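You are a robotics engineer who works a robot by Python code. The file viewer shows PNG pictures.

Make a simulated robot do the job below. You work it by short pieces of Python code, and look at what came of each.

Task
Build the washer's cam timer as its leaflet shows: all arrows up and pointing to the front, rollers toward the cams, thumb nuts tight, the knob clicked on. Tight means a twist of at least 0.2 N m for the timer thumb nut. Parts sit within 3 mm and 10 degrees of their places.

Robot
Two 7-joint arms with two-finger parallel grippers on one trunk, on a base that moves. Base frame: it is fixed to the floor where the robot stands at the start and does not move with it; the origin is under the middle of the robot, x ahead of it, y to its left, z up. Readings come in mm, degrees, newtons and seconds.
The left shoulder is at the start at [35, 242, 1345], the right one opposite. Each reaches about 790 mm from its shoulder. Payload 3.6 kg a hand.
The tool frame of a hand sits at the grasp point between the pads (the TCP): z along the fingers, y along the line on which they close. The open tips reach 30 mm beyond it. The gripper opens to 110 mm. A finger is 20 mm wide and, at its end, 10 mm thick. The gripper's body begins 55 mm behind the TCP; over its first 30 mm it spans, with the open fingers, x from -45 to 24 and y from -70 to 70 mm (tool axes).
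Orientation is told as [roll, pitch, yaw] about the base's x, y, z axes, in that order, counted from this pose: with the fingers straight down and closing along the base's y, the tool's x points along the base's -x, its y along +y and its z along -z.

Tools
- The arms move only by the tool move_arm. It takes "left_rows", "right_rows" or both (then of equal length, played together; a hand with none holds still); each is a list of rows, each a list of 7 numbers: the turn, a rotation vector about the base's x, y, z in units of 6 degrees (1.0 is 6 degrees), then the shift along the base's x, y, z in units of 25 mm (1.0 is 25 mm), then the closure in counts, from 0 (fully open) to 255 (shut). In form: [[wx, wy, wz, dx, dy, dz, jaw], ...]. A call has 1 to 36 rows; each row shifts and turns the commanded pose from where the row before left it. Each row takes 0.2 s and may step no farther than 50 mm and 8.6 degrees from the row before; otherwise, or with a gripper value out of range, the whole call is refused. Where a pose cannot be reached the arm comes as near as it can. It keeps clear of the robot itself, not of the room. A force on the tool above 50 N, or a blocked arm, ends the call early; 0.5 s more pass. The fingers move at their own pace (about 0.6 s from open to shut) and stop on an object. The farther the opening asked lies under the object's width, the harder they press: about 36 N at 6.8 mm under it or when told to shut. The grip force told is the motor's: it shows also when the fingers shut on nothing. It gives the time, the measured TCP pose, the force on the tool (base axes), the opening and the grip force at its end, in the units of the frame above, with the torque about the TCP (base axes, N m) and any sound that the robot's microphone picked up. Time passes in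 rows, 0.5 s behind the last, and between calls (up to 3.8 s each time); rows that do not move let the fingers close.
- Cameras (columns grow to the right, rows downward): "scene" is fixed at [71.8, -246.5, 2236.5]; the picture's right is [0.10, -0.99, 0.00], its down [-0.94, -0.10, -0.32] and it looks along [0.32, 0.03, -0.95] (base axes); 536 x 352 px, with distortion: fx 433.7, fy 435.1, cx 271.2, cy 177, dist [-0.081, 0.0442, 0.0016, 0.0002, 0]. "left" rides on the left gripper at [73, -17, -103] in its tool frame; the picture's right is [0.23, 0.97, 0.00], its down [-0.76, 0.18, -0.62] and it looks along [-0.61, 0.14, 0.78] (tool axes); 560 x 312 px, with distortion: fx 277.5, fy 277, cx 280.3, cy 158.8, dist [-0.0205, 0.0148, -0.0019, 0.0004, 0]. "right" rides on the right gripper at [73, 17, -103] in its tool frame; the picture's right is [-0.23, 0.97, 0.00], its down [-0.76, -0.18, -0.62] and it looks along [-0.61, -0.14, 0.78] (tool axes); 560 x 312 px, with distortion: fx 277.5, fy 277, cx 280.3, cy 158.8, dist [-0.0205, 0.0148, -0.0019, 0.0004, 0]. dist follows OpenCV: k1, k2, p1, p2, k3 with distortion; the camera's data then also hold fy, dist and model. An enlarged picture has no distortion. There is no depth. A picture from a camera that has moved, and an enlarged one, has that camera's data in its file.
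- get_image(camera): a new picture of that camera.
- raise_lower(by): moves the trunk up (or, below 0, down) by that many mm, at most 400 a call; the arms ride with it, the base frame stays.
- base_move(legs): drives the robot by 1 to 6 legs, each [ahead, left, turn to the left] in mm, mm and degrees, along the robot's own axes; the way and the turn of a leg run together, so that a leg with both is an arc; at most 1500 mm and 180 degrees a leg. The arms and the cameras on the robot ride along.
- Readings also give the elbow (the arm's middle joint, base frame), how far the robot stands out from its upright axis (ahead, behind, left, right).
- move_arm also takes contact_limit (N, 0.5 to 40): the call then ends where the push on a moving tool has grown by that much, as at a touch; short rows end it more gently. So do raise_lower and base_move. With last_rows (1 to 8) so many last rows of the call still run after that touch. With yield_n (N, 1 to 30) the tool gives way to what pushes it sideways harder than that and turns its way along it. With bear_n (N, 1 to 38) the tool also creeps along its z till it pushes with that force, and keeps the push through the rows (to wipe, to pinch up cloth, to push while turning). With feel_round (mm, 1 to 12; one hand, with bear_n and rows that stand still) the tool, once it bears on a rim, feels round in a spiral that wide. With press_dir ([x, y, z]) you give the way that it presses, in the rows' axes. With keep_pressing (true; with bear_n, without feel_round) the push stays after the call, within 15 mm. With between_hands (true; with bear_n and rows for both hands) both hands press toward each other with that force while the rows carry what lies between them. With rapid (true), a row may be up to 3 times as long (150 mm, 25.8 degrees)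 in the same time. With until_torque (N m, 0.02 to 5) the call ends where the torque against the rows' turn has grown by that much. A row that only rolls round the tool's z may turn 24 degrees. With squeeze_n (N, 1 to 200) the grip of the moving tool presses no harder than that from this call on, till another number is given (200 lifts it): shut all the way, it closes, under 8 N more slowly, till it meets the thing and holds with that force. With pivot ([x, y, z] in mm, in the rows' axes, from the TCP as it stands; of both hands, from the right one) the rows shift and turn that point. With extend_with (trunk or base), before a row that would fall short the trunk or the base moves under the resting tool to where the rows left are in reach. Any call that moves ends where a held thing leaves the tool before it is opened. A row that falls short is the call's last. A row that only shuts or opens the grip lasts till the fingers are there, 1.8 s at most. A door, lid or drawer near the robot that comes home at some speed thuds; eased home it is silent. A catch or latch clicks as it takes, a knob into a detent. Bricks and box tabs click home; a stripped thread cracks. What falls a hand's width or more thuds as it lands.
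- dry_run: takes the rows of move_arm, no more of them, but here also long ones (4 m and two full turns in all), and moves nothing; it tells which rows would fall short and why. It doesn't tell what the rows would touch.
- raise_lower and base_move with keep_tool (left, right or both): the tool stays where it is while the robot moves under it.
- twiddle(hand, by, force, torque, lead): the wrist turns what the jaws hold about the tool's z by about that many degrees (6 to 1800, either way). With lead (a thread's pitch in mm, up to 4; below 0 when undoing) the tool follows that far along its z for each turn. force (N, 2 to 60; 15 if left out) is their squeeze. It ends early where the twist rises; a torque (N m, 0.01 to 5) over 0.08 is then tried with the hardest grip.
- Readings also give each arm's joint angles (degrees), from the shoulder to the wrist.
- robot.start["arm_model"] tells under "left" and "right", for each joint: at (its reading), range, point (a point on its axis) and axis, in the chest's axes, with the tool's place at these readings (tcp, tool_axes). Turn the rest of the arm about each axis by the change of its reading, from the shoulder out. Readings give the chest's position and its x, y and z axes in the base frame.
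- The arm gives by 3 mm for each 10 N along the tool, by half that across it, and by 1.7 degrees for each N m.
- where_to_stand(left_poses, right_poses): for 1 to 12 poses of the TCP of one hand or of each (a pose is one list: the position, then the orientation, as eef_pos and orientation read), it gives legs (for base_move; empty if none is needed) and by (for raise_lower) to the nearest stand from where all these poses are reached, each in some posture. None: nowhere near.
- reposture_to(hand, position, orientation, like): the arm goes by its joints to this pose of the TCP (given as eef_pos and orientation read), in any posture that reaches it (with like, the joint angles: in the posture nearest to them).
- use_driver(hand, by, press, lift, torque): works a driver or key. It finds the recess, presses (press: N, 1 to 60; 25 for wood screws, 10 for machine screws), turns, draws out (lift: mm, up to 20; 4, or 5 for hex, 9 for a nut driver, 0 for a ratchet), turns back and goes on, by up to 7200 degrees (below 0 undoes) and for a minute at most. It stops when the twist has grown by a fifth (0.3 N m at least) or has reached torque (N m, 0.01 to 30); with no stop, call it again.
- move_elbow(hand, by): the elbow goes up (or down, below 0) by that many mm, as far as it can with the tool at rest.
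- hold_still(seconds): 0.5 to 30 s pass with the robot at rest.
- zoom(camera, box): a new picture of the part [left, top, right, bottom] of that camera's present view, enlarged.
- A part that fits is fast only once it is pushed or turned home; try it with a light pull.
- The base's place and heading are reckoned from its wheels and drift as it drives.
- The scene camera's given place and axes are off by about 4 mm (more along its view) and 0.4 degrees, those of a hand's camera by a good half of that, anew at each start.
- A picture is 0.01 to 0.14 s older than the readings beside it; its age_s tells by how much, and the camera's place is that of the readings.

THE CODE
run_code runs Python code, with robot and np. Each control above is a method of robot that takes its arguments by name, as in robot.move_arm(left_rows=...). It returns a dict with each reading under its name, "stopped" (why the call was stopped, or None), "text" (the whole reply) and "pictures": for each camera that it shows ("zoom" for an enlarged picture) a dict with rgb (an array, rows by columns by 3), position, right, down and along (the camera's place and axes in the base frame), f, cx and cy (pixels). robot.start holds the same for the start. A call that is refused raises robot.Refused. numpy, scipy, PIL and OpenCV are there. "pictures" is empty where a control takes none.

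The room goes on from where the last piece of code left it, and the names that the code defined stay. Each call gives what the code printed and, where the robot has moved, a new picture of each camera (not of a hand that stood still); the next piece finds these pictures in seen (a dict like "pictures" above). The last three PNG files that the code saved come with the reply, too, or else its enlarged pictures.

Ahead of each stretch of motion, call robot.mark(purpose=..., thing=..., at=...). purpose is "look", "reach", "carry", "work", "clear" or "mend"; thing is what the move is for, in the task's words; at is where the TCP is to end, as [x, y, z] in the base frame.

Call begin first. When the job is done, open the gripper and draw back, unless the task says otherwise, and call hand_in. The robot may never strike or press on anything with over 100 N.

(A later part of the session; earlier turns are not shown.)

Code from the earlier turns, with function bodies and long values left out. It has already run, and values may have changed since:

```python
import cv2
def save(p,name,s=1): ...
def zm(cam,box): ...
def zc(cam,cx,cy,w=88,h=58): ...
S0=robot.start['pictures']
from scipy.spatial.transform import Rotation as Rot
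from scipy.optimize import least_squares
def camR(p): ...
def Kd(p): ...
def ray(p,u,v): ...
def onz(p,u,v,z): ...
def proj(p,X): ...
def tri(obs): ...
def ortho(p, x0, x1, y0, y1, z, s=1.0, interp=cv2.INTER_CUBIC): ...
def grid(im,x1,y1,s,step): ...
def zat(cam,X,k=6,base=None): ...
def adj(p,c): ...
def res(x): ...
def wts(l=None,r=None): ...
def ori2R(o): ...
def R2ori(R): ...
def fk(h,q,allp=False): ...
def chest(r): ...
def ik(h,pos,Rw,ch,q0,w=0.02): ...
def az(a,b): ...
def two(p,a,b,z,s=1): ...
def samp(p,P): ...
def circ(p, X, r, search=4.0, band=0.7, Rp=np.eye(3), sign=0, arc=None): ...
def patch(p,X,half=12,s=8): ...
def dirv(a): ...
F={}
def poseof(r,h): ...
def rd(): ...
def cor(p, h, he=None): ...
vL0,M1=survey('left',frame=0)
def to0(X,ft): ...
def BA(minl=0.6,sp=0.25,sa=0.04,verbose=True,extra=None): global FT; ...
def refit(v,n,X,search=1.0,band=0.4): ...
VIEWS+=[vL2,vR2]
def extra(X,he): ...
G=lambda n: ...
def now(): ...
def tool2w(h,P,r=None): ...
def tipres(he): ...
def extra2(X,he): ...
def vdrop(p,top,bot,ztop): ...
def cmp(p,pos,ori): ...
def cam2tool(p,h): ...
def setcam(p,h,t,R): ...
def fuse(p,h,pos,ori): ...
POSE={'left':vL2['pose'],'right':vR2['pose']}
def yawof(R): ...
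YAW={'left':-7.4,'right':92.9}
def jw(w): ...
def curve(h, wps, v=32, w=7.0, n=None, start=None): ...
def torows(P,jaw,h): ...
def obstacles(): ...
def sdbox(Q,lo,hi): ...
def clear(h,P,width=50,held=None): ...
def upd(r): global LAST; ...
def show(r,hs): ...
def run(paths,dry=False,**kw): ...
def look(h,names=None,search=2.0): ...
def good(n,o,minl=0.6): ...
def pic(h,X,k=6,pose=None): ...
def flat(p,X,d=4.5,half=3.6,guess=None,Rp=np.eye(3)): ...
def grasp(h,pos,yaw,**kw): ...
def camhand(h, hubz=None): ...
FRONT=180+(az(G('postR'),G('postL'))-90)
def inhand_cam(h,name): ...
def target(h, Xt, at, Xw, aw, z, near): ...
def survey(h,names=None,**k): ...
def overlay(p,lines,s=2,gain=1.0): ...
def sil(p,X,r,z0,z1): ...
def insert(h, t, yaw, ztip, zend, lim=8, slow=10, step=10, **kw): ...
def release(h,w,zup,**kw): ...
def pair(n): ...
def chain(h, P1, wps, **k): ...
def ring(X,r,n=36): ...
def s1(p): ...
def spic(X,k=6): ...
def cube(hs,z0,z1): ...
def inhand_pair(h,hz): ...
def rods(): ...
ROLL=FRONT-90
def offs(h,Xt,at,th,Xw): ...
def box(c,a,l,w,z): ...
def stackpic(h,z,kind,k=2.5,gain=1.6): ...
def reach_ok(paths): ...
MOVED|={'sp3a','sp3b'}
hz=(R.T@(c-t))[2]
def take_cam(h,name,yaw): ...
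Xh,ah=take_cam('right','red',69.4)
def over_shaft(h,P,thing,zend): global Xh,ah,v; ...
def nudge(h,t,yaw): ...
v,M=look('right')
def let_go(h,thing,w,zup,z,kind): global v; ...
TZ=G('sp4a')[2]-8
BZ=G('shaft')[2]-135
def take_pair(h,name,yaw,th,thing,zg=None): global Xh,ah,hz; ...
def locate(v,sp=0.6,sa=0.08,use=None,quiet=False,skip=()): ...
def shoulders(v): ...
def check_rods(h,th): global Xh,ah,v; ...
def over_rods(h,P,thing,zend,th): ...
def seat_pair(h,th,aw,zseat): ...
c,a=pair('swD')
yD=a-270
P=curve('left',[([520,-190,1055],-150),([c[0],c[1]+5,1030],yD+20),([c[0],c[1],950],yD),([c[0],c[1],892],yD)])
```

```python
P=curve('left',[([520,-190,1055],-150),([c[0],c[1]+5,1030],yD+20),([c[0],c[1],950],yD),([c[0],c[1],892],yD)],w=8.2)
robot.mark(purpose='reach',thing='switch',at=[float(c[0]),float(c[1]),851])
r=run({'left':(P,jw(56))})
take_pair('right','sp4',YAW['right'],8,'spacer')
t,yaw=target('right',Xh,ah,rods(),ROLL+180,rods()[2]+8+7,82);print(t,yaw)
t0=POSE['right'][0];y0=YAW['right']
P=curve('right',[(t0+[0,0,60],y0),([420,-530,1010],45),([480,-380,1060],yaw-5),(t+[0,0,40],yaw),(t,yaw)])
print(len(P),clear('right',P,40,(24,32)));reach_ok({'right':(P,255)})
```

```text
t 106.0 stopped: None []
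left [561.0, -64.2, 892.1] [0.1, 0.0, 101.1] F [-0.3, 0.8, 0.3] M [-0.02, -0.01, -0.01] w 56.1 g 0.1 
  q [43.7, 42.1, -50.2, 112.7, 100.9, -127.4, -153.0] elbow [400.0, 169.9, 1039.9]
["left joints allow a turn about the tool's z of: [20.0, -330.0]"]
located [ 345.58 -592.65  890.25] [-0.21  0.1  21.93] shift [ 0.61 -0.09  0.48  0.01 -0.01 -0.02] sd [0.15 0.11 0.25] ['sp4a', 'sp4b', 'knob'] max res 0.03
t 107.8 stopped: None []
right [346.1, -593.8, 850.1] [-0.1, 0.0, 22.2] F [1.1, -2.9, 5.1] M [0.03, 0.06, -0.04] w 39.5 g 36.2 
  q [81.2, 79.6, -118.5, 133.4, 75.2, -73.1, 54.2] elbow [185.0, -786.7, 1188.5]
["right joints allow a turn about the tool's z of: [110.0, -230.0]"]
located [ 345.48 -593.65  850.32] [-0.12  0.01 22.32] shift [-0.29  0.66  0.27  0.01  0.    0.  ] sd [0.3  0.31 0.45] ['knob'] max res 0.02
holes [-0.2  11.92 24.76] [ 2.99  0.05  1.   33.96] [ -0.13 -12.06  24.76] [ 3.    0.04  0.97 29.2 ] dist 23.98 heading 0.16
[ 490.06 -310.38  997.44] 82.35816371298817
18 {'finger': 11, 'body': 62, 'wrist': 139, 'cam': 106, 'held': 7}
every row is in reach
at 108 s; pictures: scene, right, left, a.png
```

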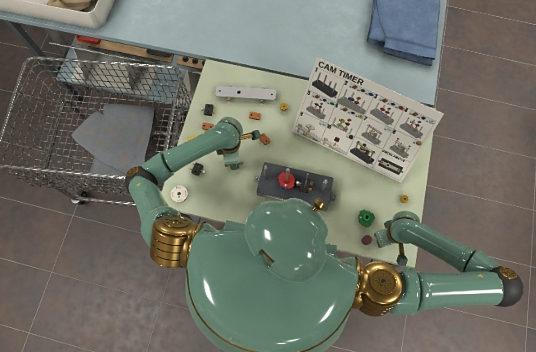

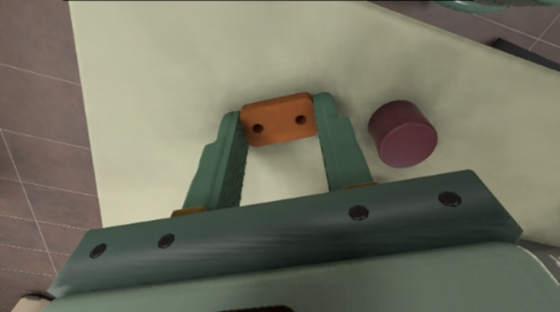

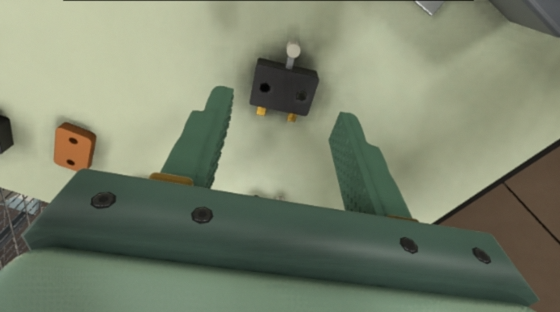

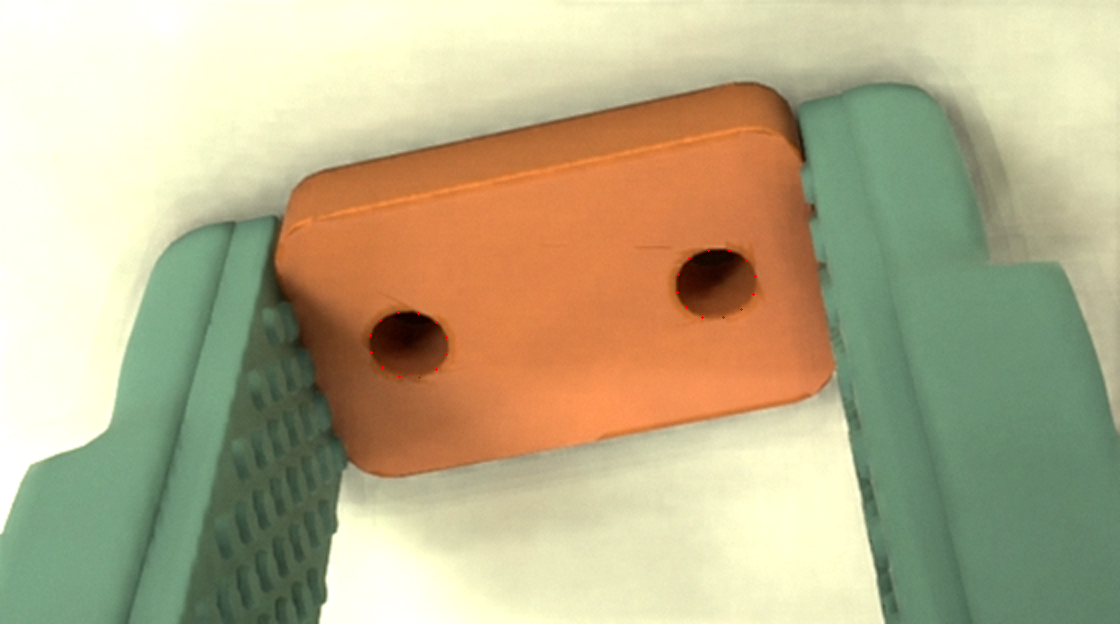

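```python
over_rods('right',P,'spacer',BZ+32+33,8)
```

```text
t 111.6 stopped: None []
right [489.8, -310.9, 996.3] [0.3, -0.1, 82.3] F [0.5, -0.5, -0.1] M [-0.01, 0.02, 0.0] w 39.6 g 36.0 
  q [98.1, 19.8, -99.3, 113.2, 118.1, -97.6, 33.6] elbow [441.0, -594.8, 1231.0]
["right joints allow a turn about the tool's z of: [190.0, -240.0]"]
postRS [0.44 0.19 0.  ] 5.73 0.43
located [ 490.01 -310.57  995.81] [ 0.38 -0.09 82.35] shift [-0.51 -0.15  0.07  0.03 -0.01  0.08] sd [0.18 0.16 0.45] ['nutA', 'plR', 'postRS'] max res 0.06
holes [-0.18 11.94 24.76] [ 3.    0.02  0.75 40.46] [ -0.13 -12.04  24.76] [ 2.99  0.04  0.87 41.9 ] dist 23.98 heading 0.12
underside - tip [-0.28 -0.11  5.37] heading -97.78 tilt [ 0.38 -0.09]
at 112 s; pictures: scene, right, b.png
```

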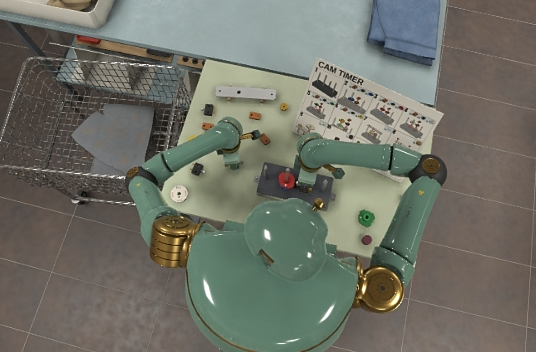

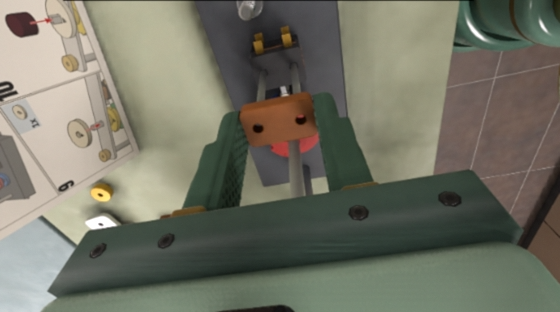

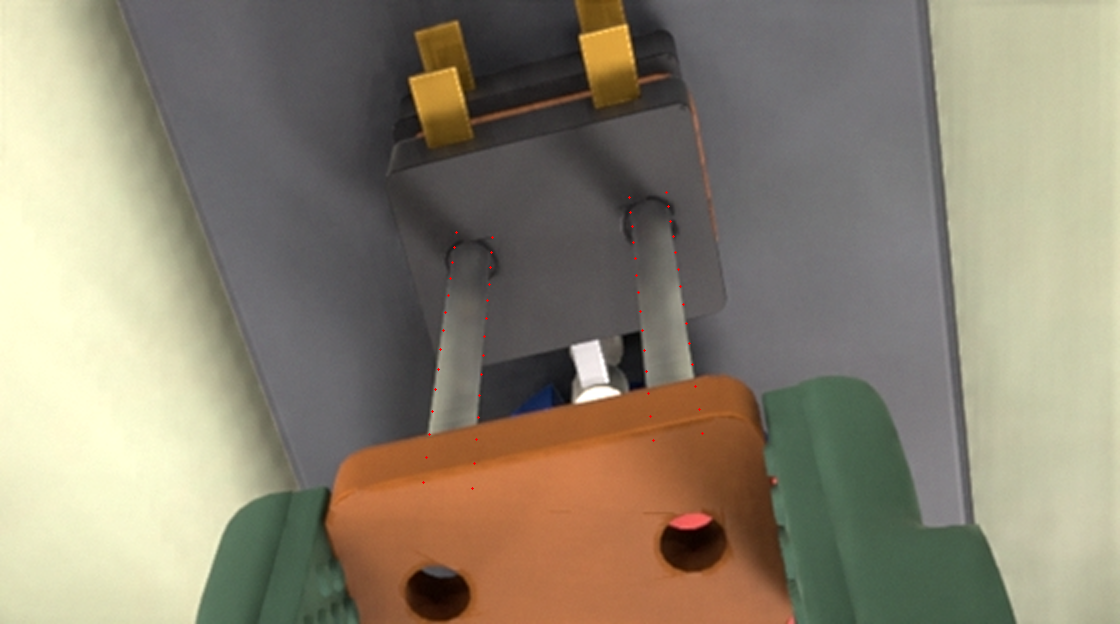

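```python
r=seat_pair('right',8,ROLL+180,BZ+32.5)
assert r['stopped'] is None
let_go('right','spacer',48,1030,BZ+40,'sp')
p=cor(vL0['obs']['blue']['p'],'left')
pw=[vv for vv in VIEWS if 'white' in vv['obs'] and vv['obs']['white']['inl']>.9 and 'loc' in vv][-1]
o=pw['obs']['white'];fa=flat(cor(setcam(o['p'],pw['h'],*pw['loc']),pw['h']),G('white'));print(fa)
c=G('white');yW=fa[0]+180
P=curve('right',[([420,-330,1040],92),([c[0],c[1],985],yW),([c[0],c[1],900],yW)])
print(len(P),clear('right',P,44));reach_ok({'right':(P,jw(42))})
```

```text
end 921.1098739705878
t 115.5 stopped: None []
right [490.2, -310.2, 922.3] [-0.1, -0.1, 82.1] F [0.2, -0.8, 0.0] M [0.06, 0.02, -0.01] w 39.6 g 35.8 
  q [88.6, 19.0, -103.1, 109.8, 105.3, -93.1, 31.3] elbow [438.0, -586.0, 1176.2]
["right joints allow a turn about the tool's z of: [170.0, -210.0]"]
t 118.2 stopped: None []
right [489.6, -311.1, 1029.4] [-0.1, -0.1, 82.1] F [-0.5, -0.1, 0.6] M [-0.02, 0.0, 0.01] w 48.1 g 0.0 
  q [103.2, 19.9, -98.3, 114.0, 123.4, -98.2, 33.8] elbow [439.7, -592.4, 1257.6]
["right joints allow a turn about the tool's z of: [190.0, -240.0]"]
located [ 490.01 -310.28 1029.05] [-0.04 -0.15 82.27] shift [ 0.21 -0.32 -0.54  0.01  0.05  0.08] sd [0.07 0.15 0.24] ['nutA', 'shaft', 'rodB', 'rodF', 'plR'] max res 0.05
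(-77.1, 4.48, 0.016)
10 {'finger': 37, 'body': 30, 'wrist': 71, 'cam': 103}
every row is in reach
at 118 s; pictures: scene, right, a.png
```

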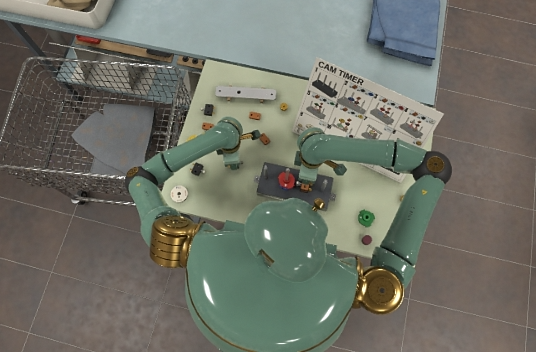

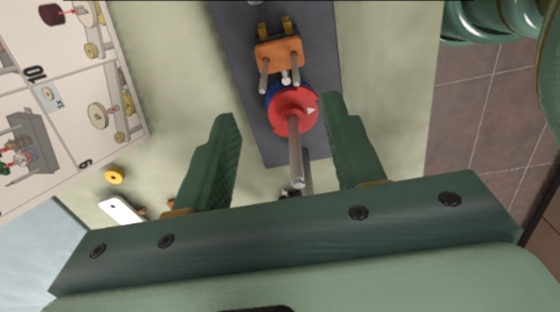

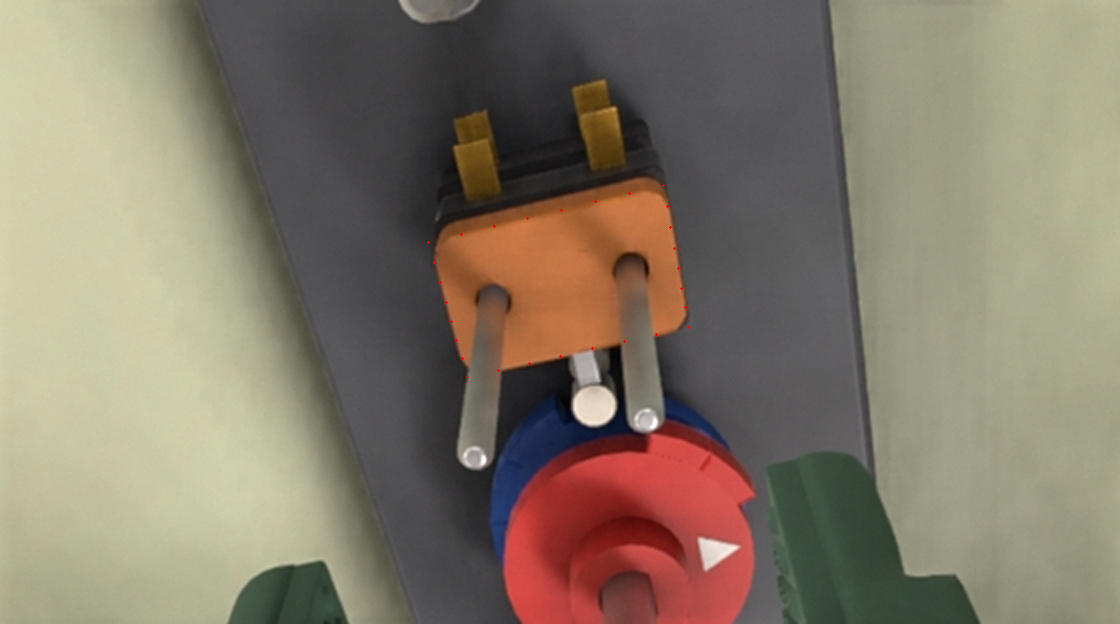

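```python
robot.mark(purpose='reach',thing='white cam',at=[float(c[0]),float(c[1]),859])
r=run({'right':(P,jw(42))})
v,M=look('right');locate(v);print(v['obs']['white']['X']-G('white'))
def take_cam(h,name,yaw):
    c=G(name).copy();r=grasp(h,[c[0],c[1],c[2]+21.8],yaw);MOVED.add(name)
    v,M=look(h);locate(v);X,a,p=inhand_cam(h,name);save(p,'c.png');return X,a
HOLD={}
HOLD['right']=take_cam('right','white',yW)
take_pair('left','swD',YAW['left'],12,'switch',zg=34.5);HOLD['left']=(Xh,ah,hz)
Xh,ah=HOLD['right']
t,yaw=target('right',Xh,ah,G('shaft'),FRONT,G('shaft')[2]+20+6,-8);print(t,yaw)
t0=POSE['right'][0];y0=YAW['right']
P=curve('right',[(t0+[0,0,80],y0),([400,-335,1040],75),([480,-265,1085],10),(t+[0,0,35],yaw),(t,yaw)],w=8)
print(len(P),clear('right',P,24,(30,42)));reach_ok({'right':(P,255)})
```

```text
t 120.4 stopped: None []
right [371.3, -348.0, 898.9] [0.2, 0.1, 103.0] F [0.1, 0.0, 0.6] M [-0.01, 0.0, 0.02] w 42.1 g 0.0 
  q [82.9, 27.0, -109.2, 134.2, 93.1, -97.3, 30.6] elbow [415.1, -628.3, 1148.9]
["right joints allow a turn about the tool's z of: [100.0, -200.0]"]
located [ 371.7  -348.17  898.98] [  0.18   0.13 103.04] shift [ 0.02  0.23  0.11  0.   -0.   -0.  ] sd [0.13 0.28 0.55] ['white'] max res 0.01
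[ 0.39 -0.74  0.  ]
t 122.4 stopped: None []
right [369.8, -348.0, 858.5] [0.0, 0.0, 103.0] F [-0.3, -0.5, -0.4] M [-0.02, -0.01, 0.02] w 22.9 g 36.1 
  q [77.0, 27.0, -111.6, 130.0, 85.3, -95.2, 27.9] elbow [405.4, -624.2, 1117.9]
["right joints allow a turn about the tool's z of: [140.0, -200.0]"]
located [ 369.73 -348.18  859.41] [ -0.04   0.04 103.04] shift [0. 0. 0. 0. 0. 0.] sd [0.6 0.6 0.6] [] max res 0.00
hub [ 0.44  0.   21.98] [12.    0.04  0.87 12.42] bore [ 0.5  -0.   21.98] [ 6.42  0.02  1.   28.49] flat (-0.12, 4.5, 0.005)
located [562.15 -63.98 892.57] [  0.09   0.04 101.07] shift [ 0.62 -0.17  0.4   0.01 -0.03 -0.05] sd [0.13 0.15 0.27] ['swDa', 'sp1a', 'sp1b'] max res 0.01
t 124.3 stopped: None []
left [560.6, -62.3, 851.3] [0.2, 0.0, 100.4] F [-0.4, -0.2, 1.9] M [0.03, -0.06, 0.01] w 39.4 g 36.3 
  q [37.4, 39.4, -48.0, 108.4, 91.6, -122.6, -160.8] elbow [381.5, 160.9, 1018.2]
["left joints allow a turn about the tool's z of: [10.0, -330.0]"]
located [561.47 -62.36 850.99] [  0.14  -0.05 100.43] shift [ 0.62 -0.37  0.11  0.   -0.01 -0.02] sd [0.3  0.46 0.36] ['sp1a', 'sp1b'] max res 0.05
holes [ 0.6  11.26 21.53] [ 3.06  0.09  0.67 20.07] [  0.39 -12.04  21.53] [ 3.34  0.08  0.55 40.97] dist 23.30 heading -0.51
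[ 499.07 -248.93 1038.14] -7.9200000000000115
20 {'finger': 19, 'body': 29, 'wrist': 49, 'cam': 100, 'held': 3}
every row is in reach
at 124 s; pictures: scene, right, left, c.png, a.png
```

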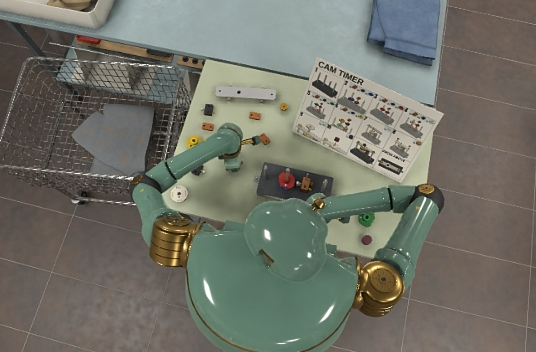

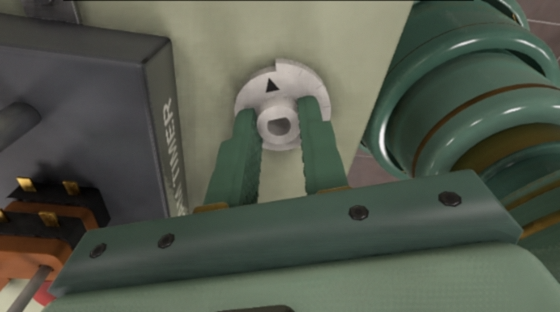

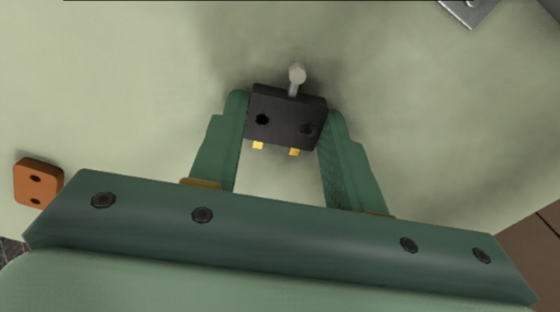

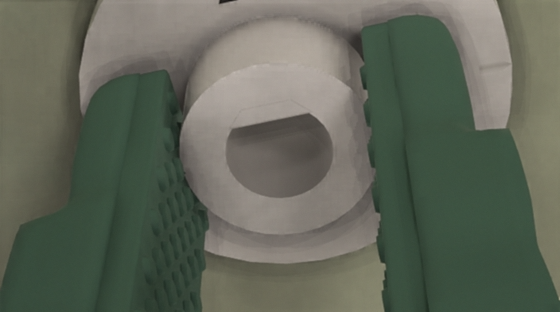

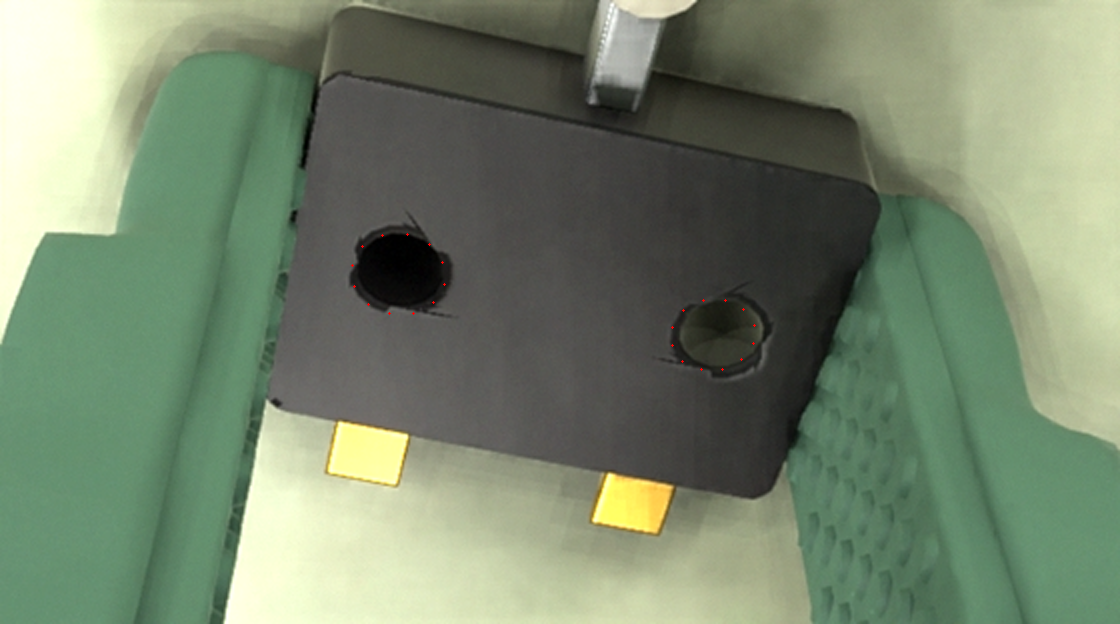

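```python
def over_shaft(h,P,thing,zend):
    global Xh,ah,v
    robot.mark(purpose='carry',thing=thing,at=[float(P[-1,0]),float(P[-1,1]),float(zend)])
    r=run({h:(P,255)})
    v,M=look(h,names=[n for n in F if n!='shaft']);locate(v)
    Xh,ah,p=camhand(h,Xh[2]);offs(h,Xh,ah,20,G('shaft'))
    p=pic(h,G('shaft')-[0,0,55],3.5)
    save(overlay(p,sil(p,G('shaft'),6,895,960),gain=1.2),'b.png')
over_shaft('right',P,'white cam',938)
```

```text
t 128.5 stopped: None []
right [499.5, -250.2, 1039.1] [0.0, 0.2, -8.2] F [-0.7, 0.1, -0.4] M [0.03, 0.02, -0.02] w 22.9 g 36.1 
  q [117.6, 5.3, -110.9, 104.1, 130.3, -80.1, 115.0] elbow [445.4, -512.7, 1333.9]
["right joints allow a turn about the tool's z of: [90.0, -330.0]"]
located [ 499.37 -249.56 1039.69] [-0.01  0.15 -8.12] shift [-0.51  0.45  0.94  0.   -0.03  0.03] sd [0.07 0.08 0.07] ['sp2a', 'sp2b', 'sp5a', 'sp5b', 'green', 'postL', 'rodB', 'rodF', 'postR', 'plL'] max res 0.08
hub [ 0.41 -0.   21.98] [12.03  0.04  0.97 31.65] bore [ 0.49 -0.01 21.98] [ 6.42  0.02  1.   32.98] flat (-0.02, 4.46, 0.006)
underside - tip [ 0.19 -0.62  7.56] heading 171.90 tilt [-0.01  0.15]
at 129 s; pictures: scene, right, b.png
```

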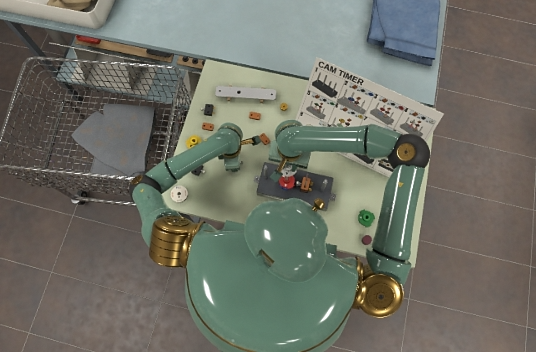

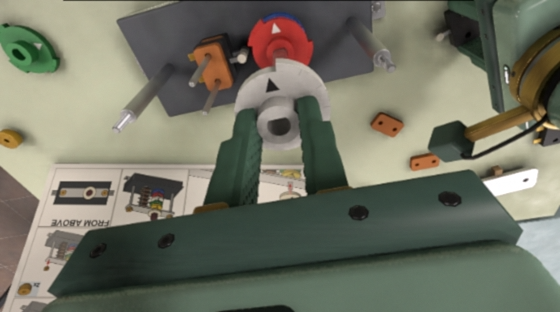

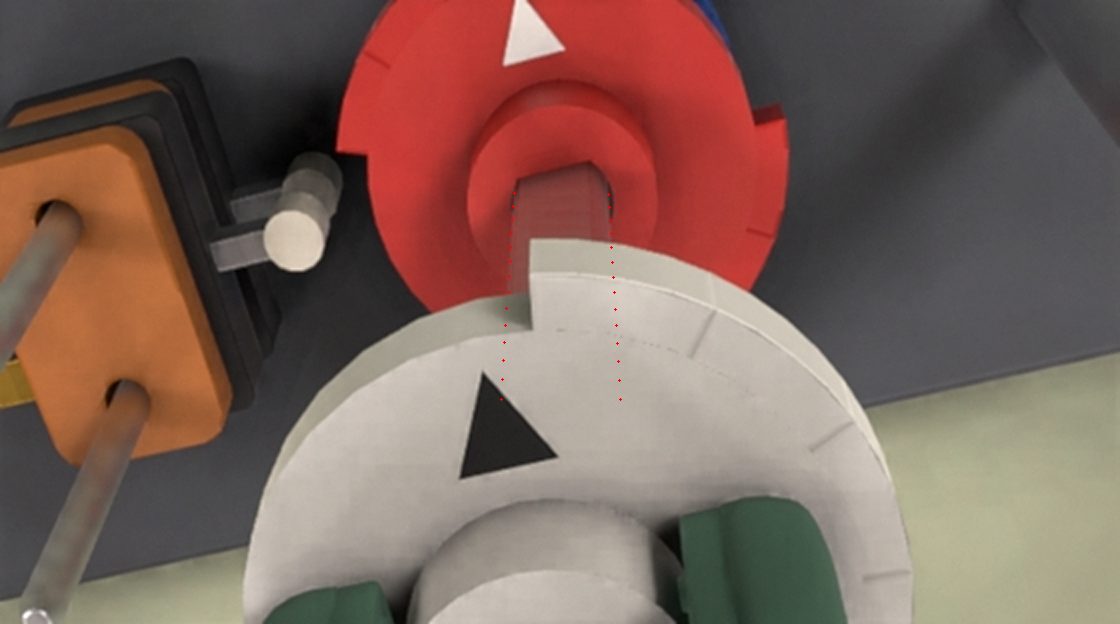

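```python
def seat_cam(h,zseat,bias=(0,0,0)):
    t,yaw=target(h,Xh,ah,G('shaft')+bias,FRONT,G('shaft')[2]+20,YAW[h])
    zend=max(G('shaft')[2]+3-55,zseat+0.7+20+Xh[2]);print('end',zend)
    return insert(h,t,yaw,t[2],zend)
r=seat_cam('right',BZ+40)
```

```text
end 938.1536510058651
t 133.4 stopped: None []
right [499.7, -250.1, 940.5] [-0.1, 0.0, -7.9] F [-1.9, -0.1, 5.5] M [0.04, 0.13, -0.02] w 22.9 g 36.5 
  q [105.9, 2.0, -118.0, 100.9, 115.1, -72.2, 115.7] elbow [459.0, -500.7, 1266.0]
["right joints allow a turn about the tool's z of: [90.0, -300.0]"]
at 133 s; pictures: scene, right
```

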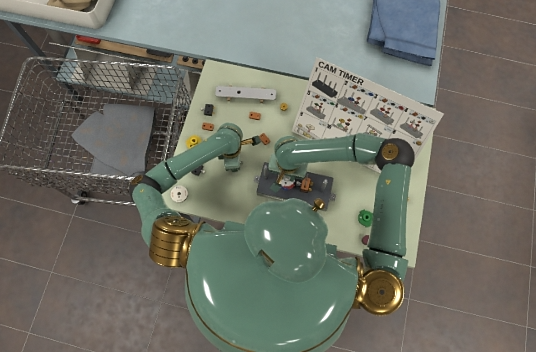

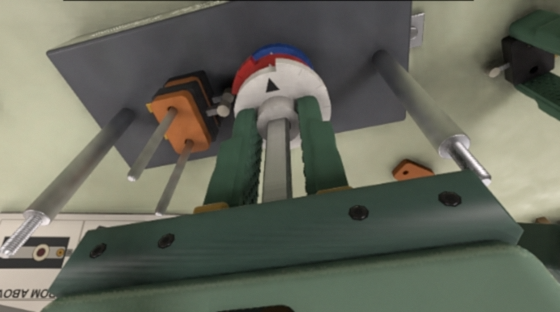

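```python
v,M=look('right');locate(v);t,R=POSE['right'];X2,a2,p=camhand('right',Xh[2]);print('cam underside z',(t+R@(X2+[0,0,20]))[2],'-> base top',(t+R@(X2+[0,0,20]))[2]-40)
BZ=TZ+40;print(BZ)
let_go('right','white cam',33,1036,BZ+60,'cam')
c=G('green')
pw=[vv for vv in VIEWS if 'green' in vv['obs'] and vv['obs']['green']['inl']>.9 and 'loc' in vv and vv['h']=='right'][0]
o=pw['obs']['green'];fa=flat(cor(setcam(o['p'],pw['h'],*pw['loc']),pw['h']),G('green'));print(fa)
```

```text
located [ 499.49 -248.75  939.84] [-0.08  0.07 -7.76] shift [-0.62  0.97  0.07  0.01  0.07  0.1 ] sd [0.13 0.21 0.19] ['sp5b', 'rodB', 'rodF'] max res 0.06
hub [ 0.39 -0.01 21.98] [12.03  0.05  0.83  8.86] bore [ 0.42 -0.41 21.98] [6.79 0.05 0.27 4.57] flat (-0.18, 4.66, 0.021)
cam underside z 897.8574934091305 -> base top 857.8574934091305
857.5653828250624
t 136.3 stopped: None []
right [501.0, -248.4, 1033.8] [-0.1, 0.0, -7.9] F [0.8, 0.1, 0.6] M [0.02, 0.01, 0.0] w 32.9 g 0.0 
  q [117.2, 4.7, -111.5, 103.9, 129.4, -79.3, 114.7] elbow [443.7, -516.5, 1330.4]
["right joints allow a turn about the tool's z of: [90.0, -330.0]"]
located [ 499.72 -248.12 1033.91] [-0.06 -0.02 -7.72] shift [-0.86  0.81  0.34  0.06  0.01  0.08] sd [0.06 0.06 0.07] ['sp2a', 'sp2b', 'sp5a', 'sp5b', 'green', 'shaft', 'postL', 'rodB', 'rodF', 'postR', 'plL'] max res 0.10
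(89.81, 4.75, 0.007)
at 136 s; pictures: scene, right, a.png
```

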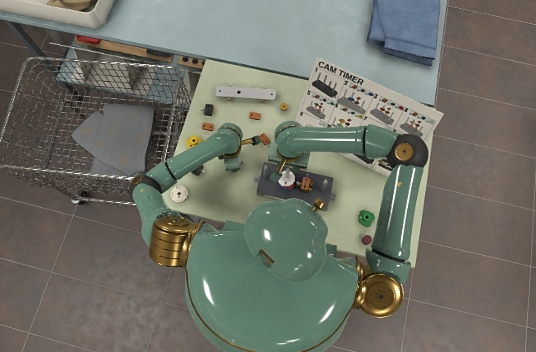

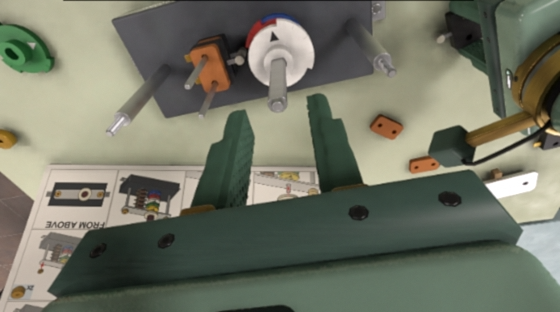

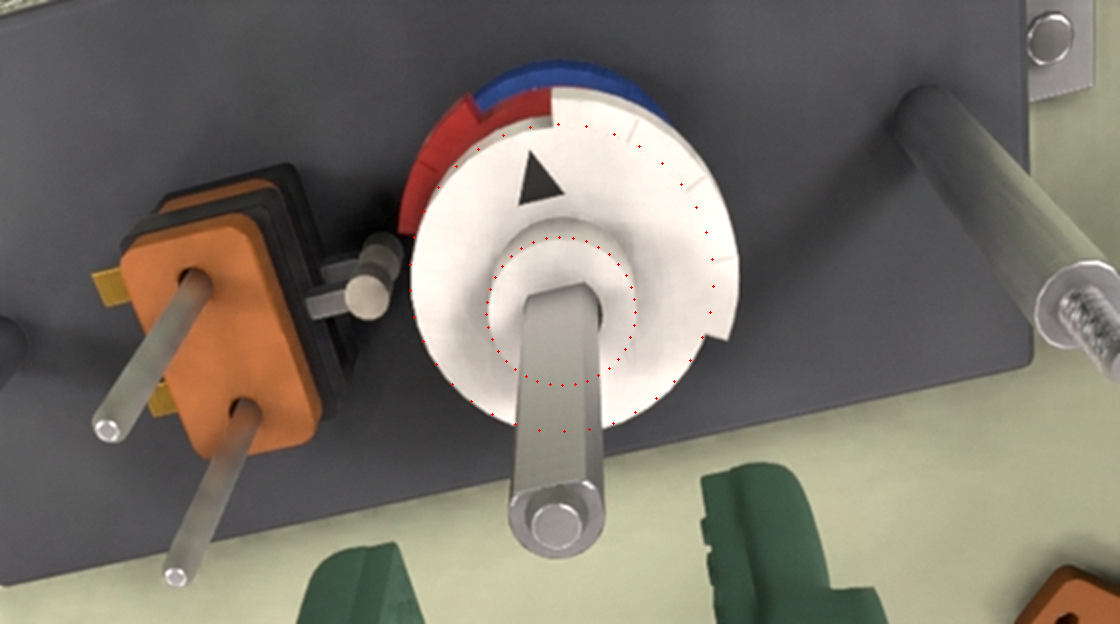

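```python
c=G('green');yG=-58
P=curve('right',[([470,-380,1055],-25),([c[0]+5,c[1],1000],yG),([c[0],c[1],900],yG)])
print(len(P),clear('right',P,44));reach_ok({'right':(P,jw(42))})
robot.mark(purpose='reach',thing='green cam',at=[float(c[0]),float(c[1]),859])
r=run({'right':(P,jw(42))})
def take_pair(h,name,yaw,th,thing,zg=None):
    global hz,Xh,ah
    v,M=look(h);locate(v)
    c,a=pair(name);yaw=a-90+180*round((yaw-(a-90))/180)
    z=TZ+(zg or (34.7 if th==12 else 33.6))
    robot.mark(purpose='reach',thing=thing,at=[float(c[0]),float(c[1]),float(z)])
    r=grasp(h,[c[0],c[1],z],yaw);MOVED.update({name+'a',name+'b'})
    v,M=look(h);locate(v)
    t,R=POSE[h];hz=(R.T@(c-t))[2];Xh,ah,im=inhand_pair(h,hz);save(im,'a.png')
_,_,hz=HOLD['left'];Xh=np.array([0.6,0.08,hz]);ah=-0.1
t,yaw=target('left',Xh,ah,rods(),ROLL,rods()[2]+12+6,-98);print(t,yaw)
t0=POSE['left'][0];y0=YAW['left']
P=curve('left',[(t0+[0,0,80],y0),([560,-70,1030],-215),([505,-230,1075],-125),(t+[0,0,50],yaw),(t,yaw)],w=8.2)
print(len(P),clear('left',P,40,(33,35)));reach_ok({'left':(P,255)})
over_rods('left',P,'switch',BZ+40+33.6,12)
t_,R_=POSE['left'];save(np.clip(pic('left',t_+R_@[0,0,hz],3.6)['rgb']*1.8,0,255).astype(np.uint8),'a.png',2)
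```

```text
15 {'finger': 14, 'body': 89, 'wrist': 107, 'cam': 101}
every row is in reach
t 139.6 stopped: None []
right [413.4, -525.4, 899.9] [-0.2, -0.2, -58.2] F [-0.1, 0.5, -0.1] M [0.02, 0.02, -0.04] w 41.4 g 0.1 
  q [100.7, 59.4, -126.1, 131.9, 90.2, -76.9, 149.2] elbow [297.1, -755.3, 1222.3]
["right joints allow a turn about the tool's z of: [20.0, -320.0]"]
[ 489.99 -310.81  997.21] -97.9
26 {'finger': 11, 'body': 65, 'wrist': 51, 'cam': 65, 'held': 3}
every row is in reach
t 145.1 stopped: None []
left [489.4, -313.1, 997.0] [-0.1, 0.1, -97.7] F [0.7, 0.2, 0.0] M [-0.05, 0.02, 0.01] w 39.4 g 35.8 
  q [96.6, 7.0, -97.2, 102.4, 119.3, -99.9, 35.9] elbow [524.0, -25.9, 1222.8]
["left joints allow a turn about the tool's z of: [240.0, -190.0]"]
postRS [-1.14  0.46  0.  ] 5.7 0.75
located [ 491.01 -311.99  996.9 ] [ -0.09   0.11 -97.7 ] shift [ 1.01 -0.22  0.2  -0.01 -0.01  0.02] sd [0.21 0.43 0.46] ['postRS'] max res 0.10
holes [ 0.77 11.86 21.53] [ 3.    0.05  0.98 33.67] [  0.84 -12.    21.53] [ 3.02  0.06  0.72 33.17] dist 23.86 heading 0.15
underside - tip [ 0.85 -0.89  5.69] heading 82.15 tilt [-0.09  0.11]
at 145 s; pictures: scene, right, left, b.png, a.png
```

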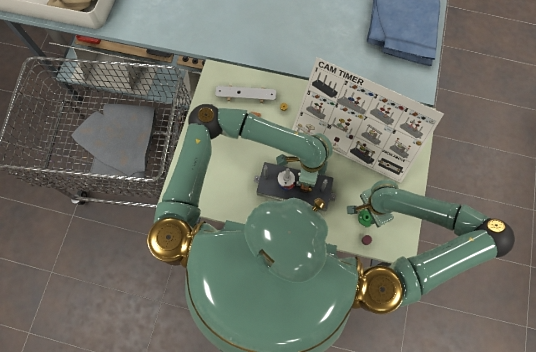

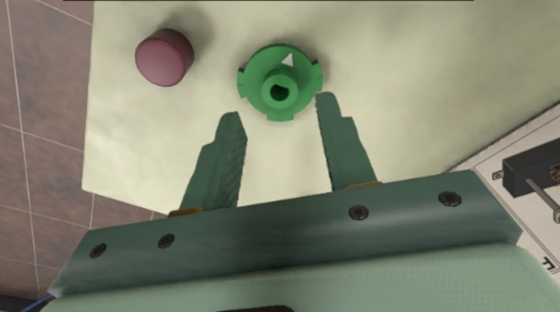

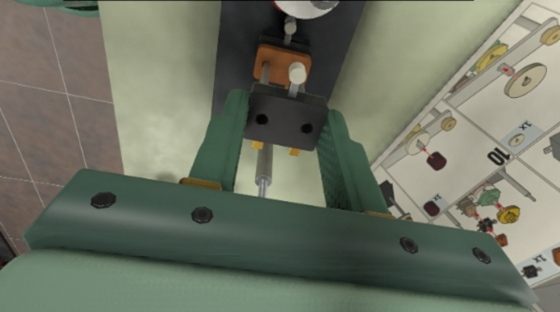

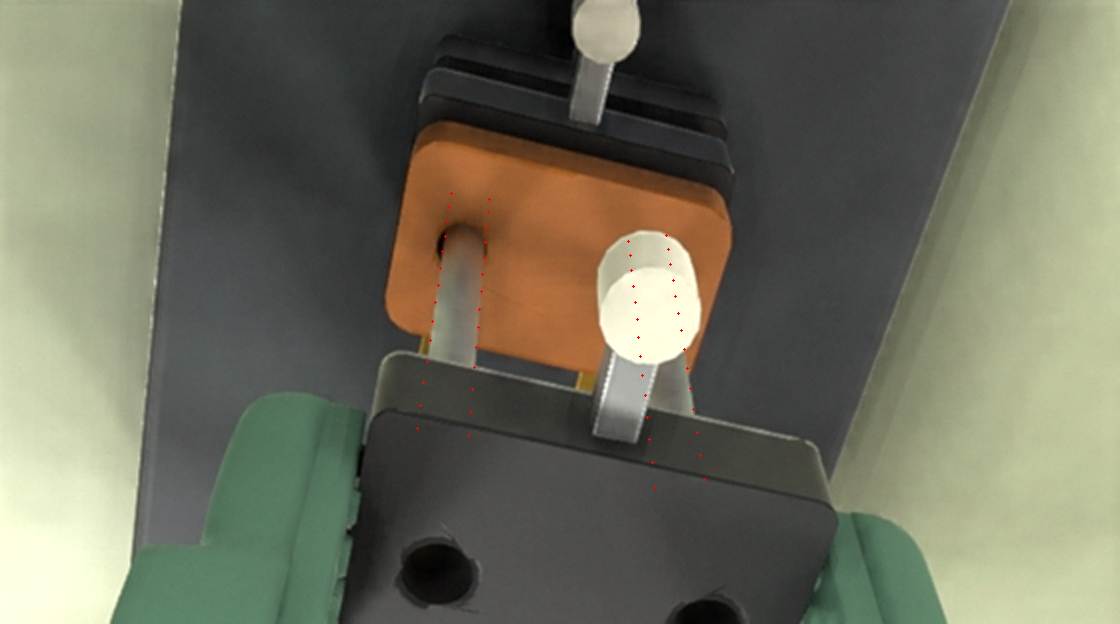

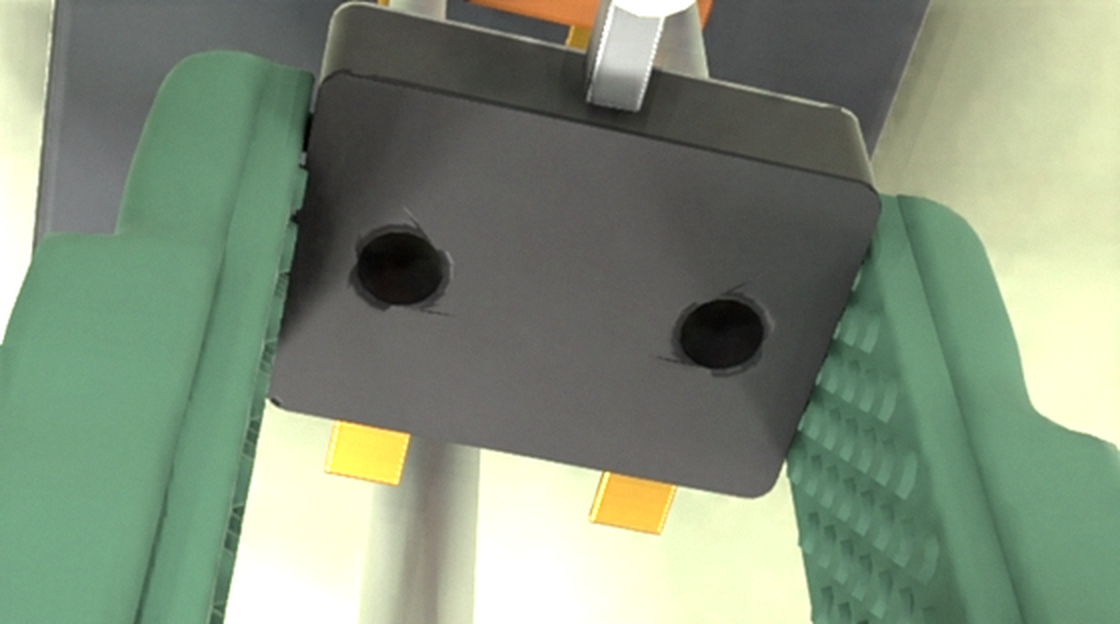

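```python
def shoulders(v):
    h=v['h'];t,R=v['pose'];ims=[]
    for n,src,dz,rad in (('shaftS','shaft',-3,6.05),('postRS','postR',-20,5.72),('postLS','postL',-20,5.72)):
        X=G(src)+[0,0,dz];F[n]=[X,rad,0];MOVED.add(n)
        b=cor(setcam(S0[h],h,t,R),h);u,vv=proj(b,X)[0]
        if not(0<u<560 and -14<vv<205) or (X-b['position'])@b['along']<40: continue
        zz=setcam(zat(h,X,6,b),h,t,R);pc=cor(zz,h)
        th=np.arange(0,360,3.);vis=proj(pc,X+rad*np.array([dirv(a) for a in th]))[:,1]>8
        if vis.all(): Xc,r_,rms,inl,con=circ(pc,X,rad,1.8,band=0.6);ok=inl>0.4 and abs(r_-rad)<0.25
        else:
            if vis.mean()<0.22: continue
            m=np.degrees(np.angle(np.exp(1j*np.radians(th[vis])).sum()));A=m+np.linspace(-1,1,40)*vis.mean()*175
            D=np.array([dirv(a) for a in A]);q=dict(pc);q['_f']=np.sqrt(cv2.GaussianBlur(pc['rgb'].astype(np.float32),(0,0),0.8)+8)*16
            g=np.arange(-1.6,1.61,0.08);C=X+np.stack(list(np.meshgrid(g,g))+[np.zeros((len(g),len(g)))],-1).reshape(-1,3)
            sc_=np.sqrt(np.nan_to_num(np.linalg.norm(samp(q,C[:,None]+D*(rad+.15))-samp(q,C[:,None]+D*(rad-.15)),axis=-1))).mean(1)
            Xc=C[sc_.argmax()];r_=rad;inl=vis.mean();ok=np.abs(Xc-X).max()<1.55
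        v['obs'][n]=dict(p=zz,uv=proj(pc,Xc)[0],X=Xc,r=r_,inl=0.9 if ok else 0,rms=0);print(n,Xc-X,round(r_,2),round(inl,2))
        ims.append(overlay(pc,[ring(Xc,r_,24)],s=1,gain=1.4))
    if ims: save(np.hstack(ims),'a.png')
    return ims
check_rods('left',12)
```

```text
shaftS [-0.72  0.    0.  ] 6.05 0.32
postRS [-1.16  0.46  0.  ] 5.71 0.73
located [ 490.82 -311.79  997.03] [ -0.09   0.1  -97.66] shift [ 0.82 -0.01  0.33 -0.02 -0.02  0.06] sd [0.15 0.15 0.32] ['shaftS', 'postRS'] max res 0.26
holes [ 0.77 11.85 21.53] [ 3.    0.06  1.   34.39] [  0.84 -12.    21.53] [ 3.01  0.05  0.68 34.62] dist 23.85 heading 0.15
underside - tip [ 0.66 -0.68  5.82] heading 82.19 tilt [-0.09  0.1 ]
at 145 s; pictures: a.png, b.png
```

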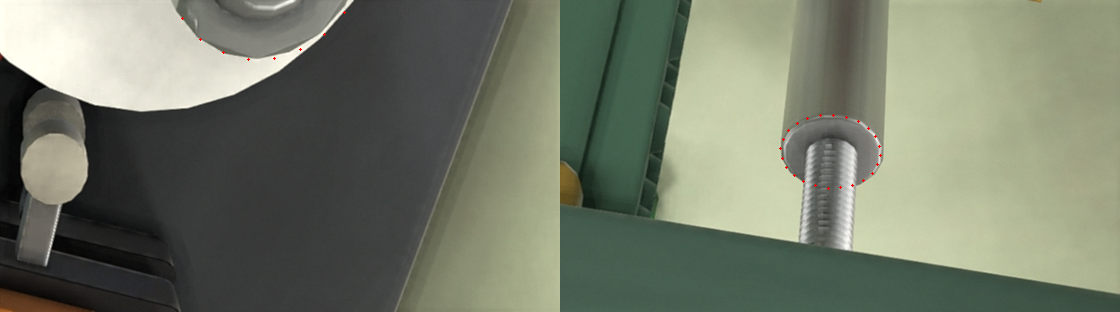

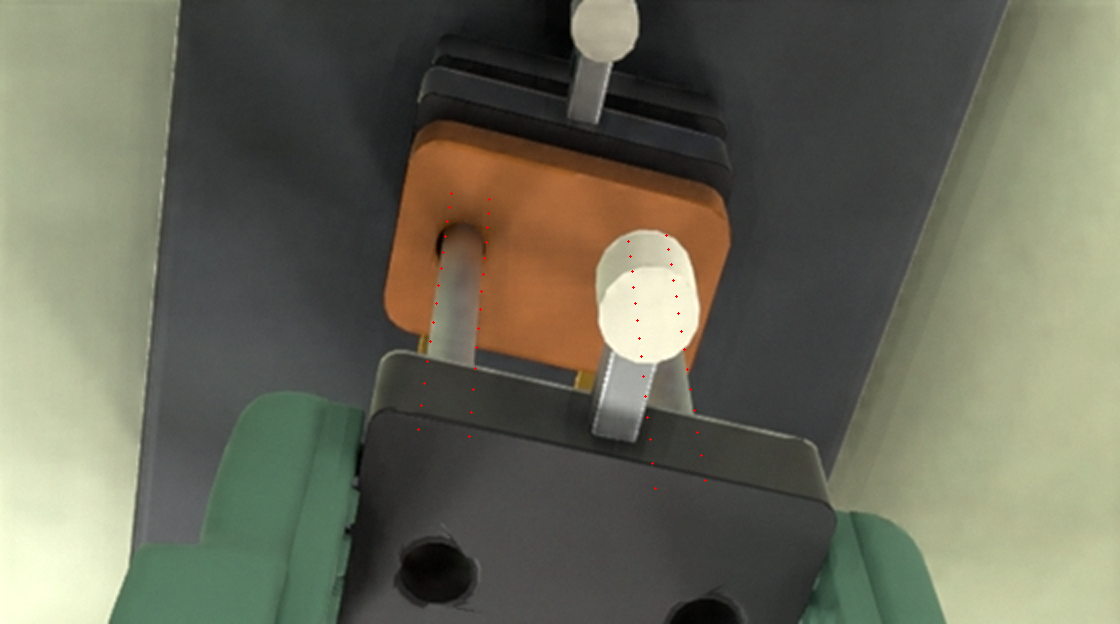

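```python
r=seat_pair('left',12,ROLL,BZ+40)
assert r['stopped'] is None
let_go('left','switch',48,1030,BZ+52,'sw')
c,a=pair('sp5');y5=a-90;print(c,y5)
P=curve('left',[([560,-250,1050],-80),([c[0],c[1],1000],y5),([c[0],c[1],890],y5)])
print(len(P),clear('left',P,56));reach_ok({'left':(P,jw(54))})
```

```text
end 931.7920066551252
t 148.7 stopped: None []
left [489.2, -311.6, 933.6] [-0.1, 0.0, -97.7] F [-0.7, -3.1, 0.7] M [-0.08, 0.02, 0.01] w 39.4 g 36.0 
  q [88.7, 6.8, -100.7, 100.0, 109.3, -95.8, 33.4] elbow [524.2, -29.2, 1181.2]
["left joints allow a turn about the tool's z of: [230.0, -180.0]"]
t 150.8 stopped: None []
left [491.6, -311.3, 1029.6] [-0.1, 0.0, -97.7] F [0.6, 0.1, 0.0] M [0.01, 0.02, -0.01] w 48.3 g 0.1 
  q [101.4, 7.5, -96.0, 103.2, 124.7, -100.7, 36.0] elbow [523.4, -24.7, 1250.5]
["left joints allow a turn about the tool's z of: [240.0, -180.0]"]
located [ 491.16 -310.28 1029.73] [ -0.13  -0.   -97.73] shift [-0.54  0.62  0.34  0.    0.02  0.01] sd [0.11 0.17 0.29] ['rodB', 'rodF', 'postR'] max res 0.05
[ 661.61 -157.05  825.56] -46.47177633532204
14 {'finger': 18, 'body': 76, 'wrist': 89, 'cam': 84}
every row is in reach
at 151 s; pictures: scene, left, a.png
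```

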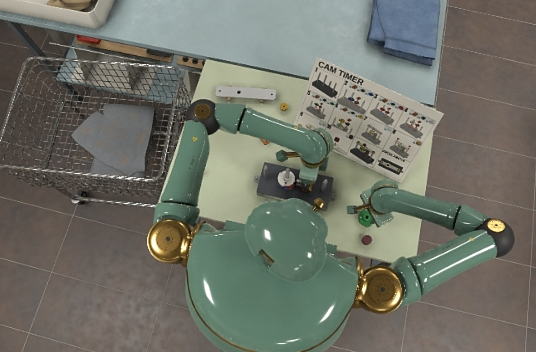

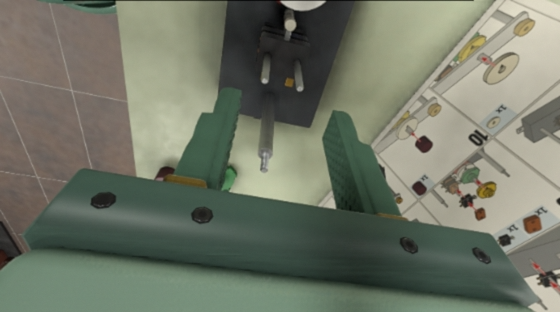

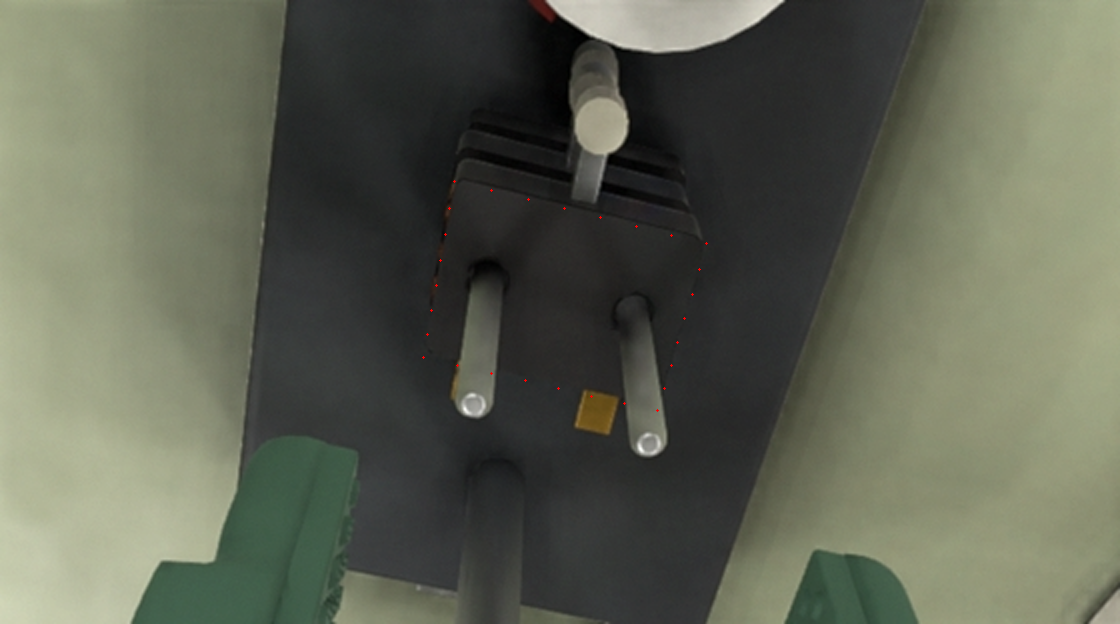

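```python
robot.mark(purpose='reach',thing='spacer',at=[float(c[0]),float(c[1]),851])
r=run({'left':(P,jw(54))})
take_pair('left','sp5',YAW['left'],8,'spacer')
t,yaw=target('left',Xh,ah,rods(),ROLL,rods()[2]+8+6,-98);print(t,yaw)
t0=POSE['left'][0];y0=YAW['left']
P=curve('left',[(t0+[0,0,80],y0),([620,-200,1040],-65),([510,-300,1060],yaw),(t+[0,0,30],yaw),(t,yaw)],w=8.2)
print(len(P),clear('left',P,40,(24,34)));reach_ok({'left':(P,255)})
```

```text
t 153.9 stopped: None []
left [660.7, -158.3, 888.9] [0.4, -0.1, -46.6] F [-0.2, 0.5, -0.3] M [-0.01, -0.01, 0.0] w 54.5 g 0.0 
  q [85.7, 25.7, -101.4, 80.2, 107.6, -86.3, 42.6] elbow [513.4, 74.7, 1168.5]
["left joints allow a turn about the tool's z of: [220.0, -150.0]"]
located [ 659.74 -157.47  888.62] [  0.38  -0.1  -46.56] shift [-0.85 -0.15 -0.31 -0.01  0.02  0.03] sd [0.11 0.12 0.24] ['sp2a', 'sp5a', 'sp5b', 'plC'] max res 0.03
t 155.9 stopped: None []
left [663.2, -158.2, 850.9] [-0.2, -0.1, -46.5] F [-0.9, -0.8, 1.4] M [0.04, -0.03, 0.02] w 39.3 g 36.1 
  q [81.1, 23.7, -101.1, 74.8, 104.4, -82.7, 38.7] elbow [508.0, 66.1, 1144.4]
["left joints allow a turn about the tool's z of: [210.0, -150.0]"]
located [ 662.71 -157.16  850.87] [ -0.23  -0.09 -46.57] shift [-0.42  0.36 -0.16  0.01  0.01  0.01] sd [0.41 0.14 0.36] ['sp2a', 'sp2b'] max res 0.05
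holes [ 0.65 11.88 25.31] [ 3.01  0.03  1.   24.67] [  0.69 -12.02  25.31] [ 3.01  0.02  1.   35.44] dist 23.90 heading 0.07
[ 490.13 -310.9   997.  ] -97.72511617143974
16 {'finger': 11, 'body': 69, 'wrist': 78, 'cam': 83, 'held': 4}
every row is in reach
at 156 s; pictures: scene, left, a.png
```

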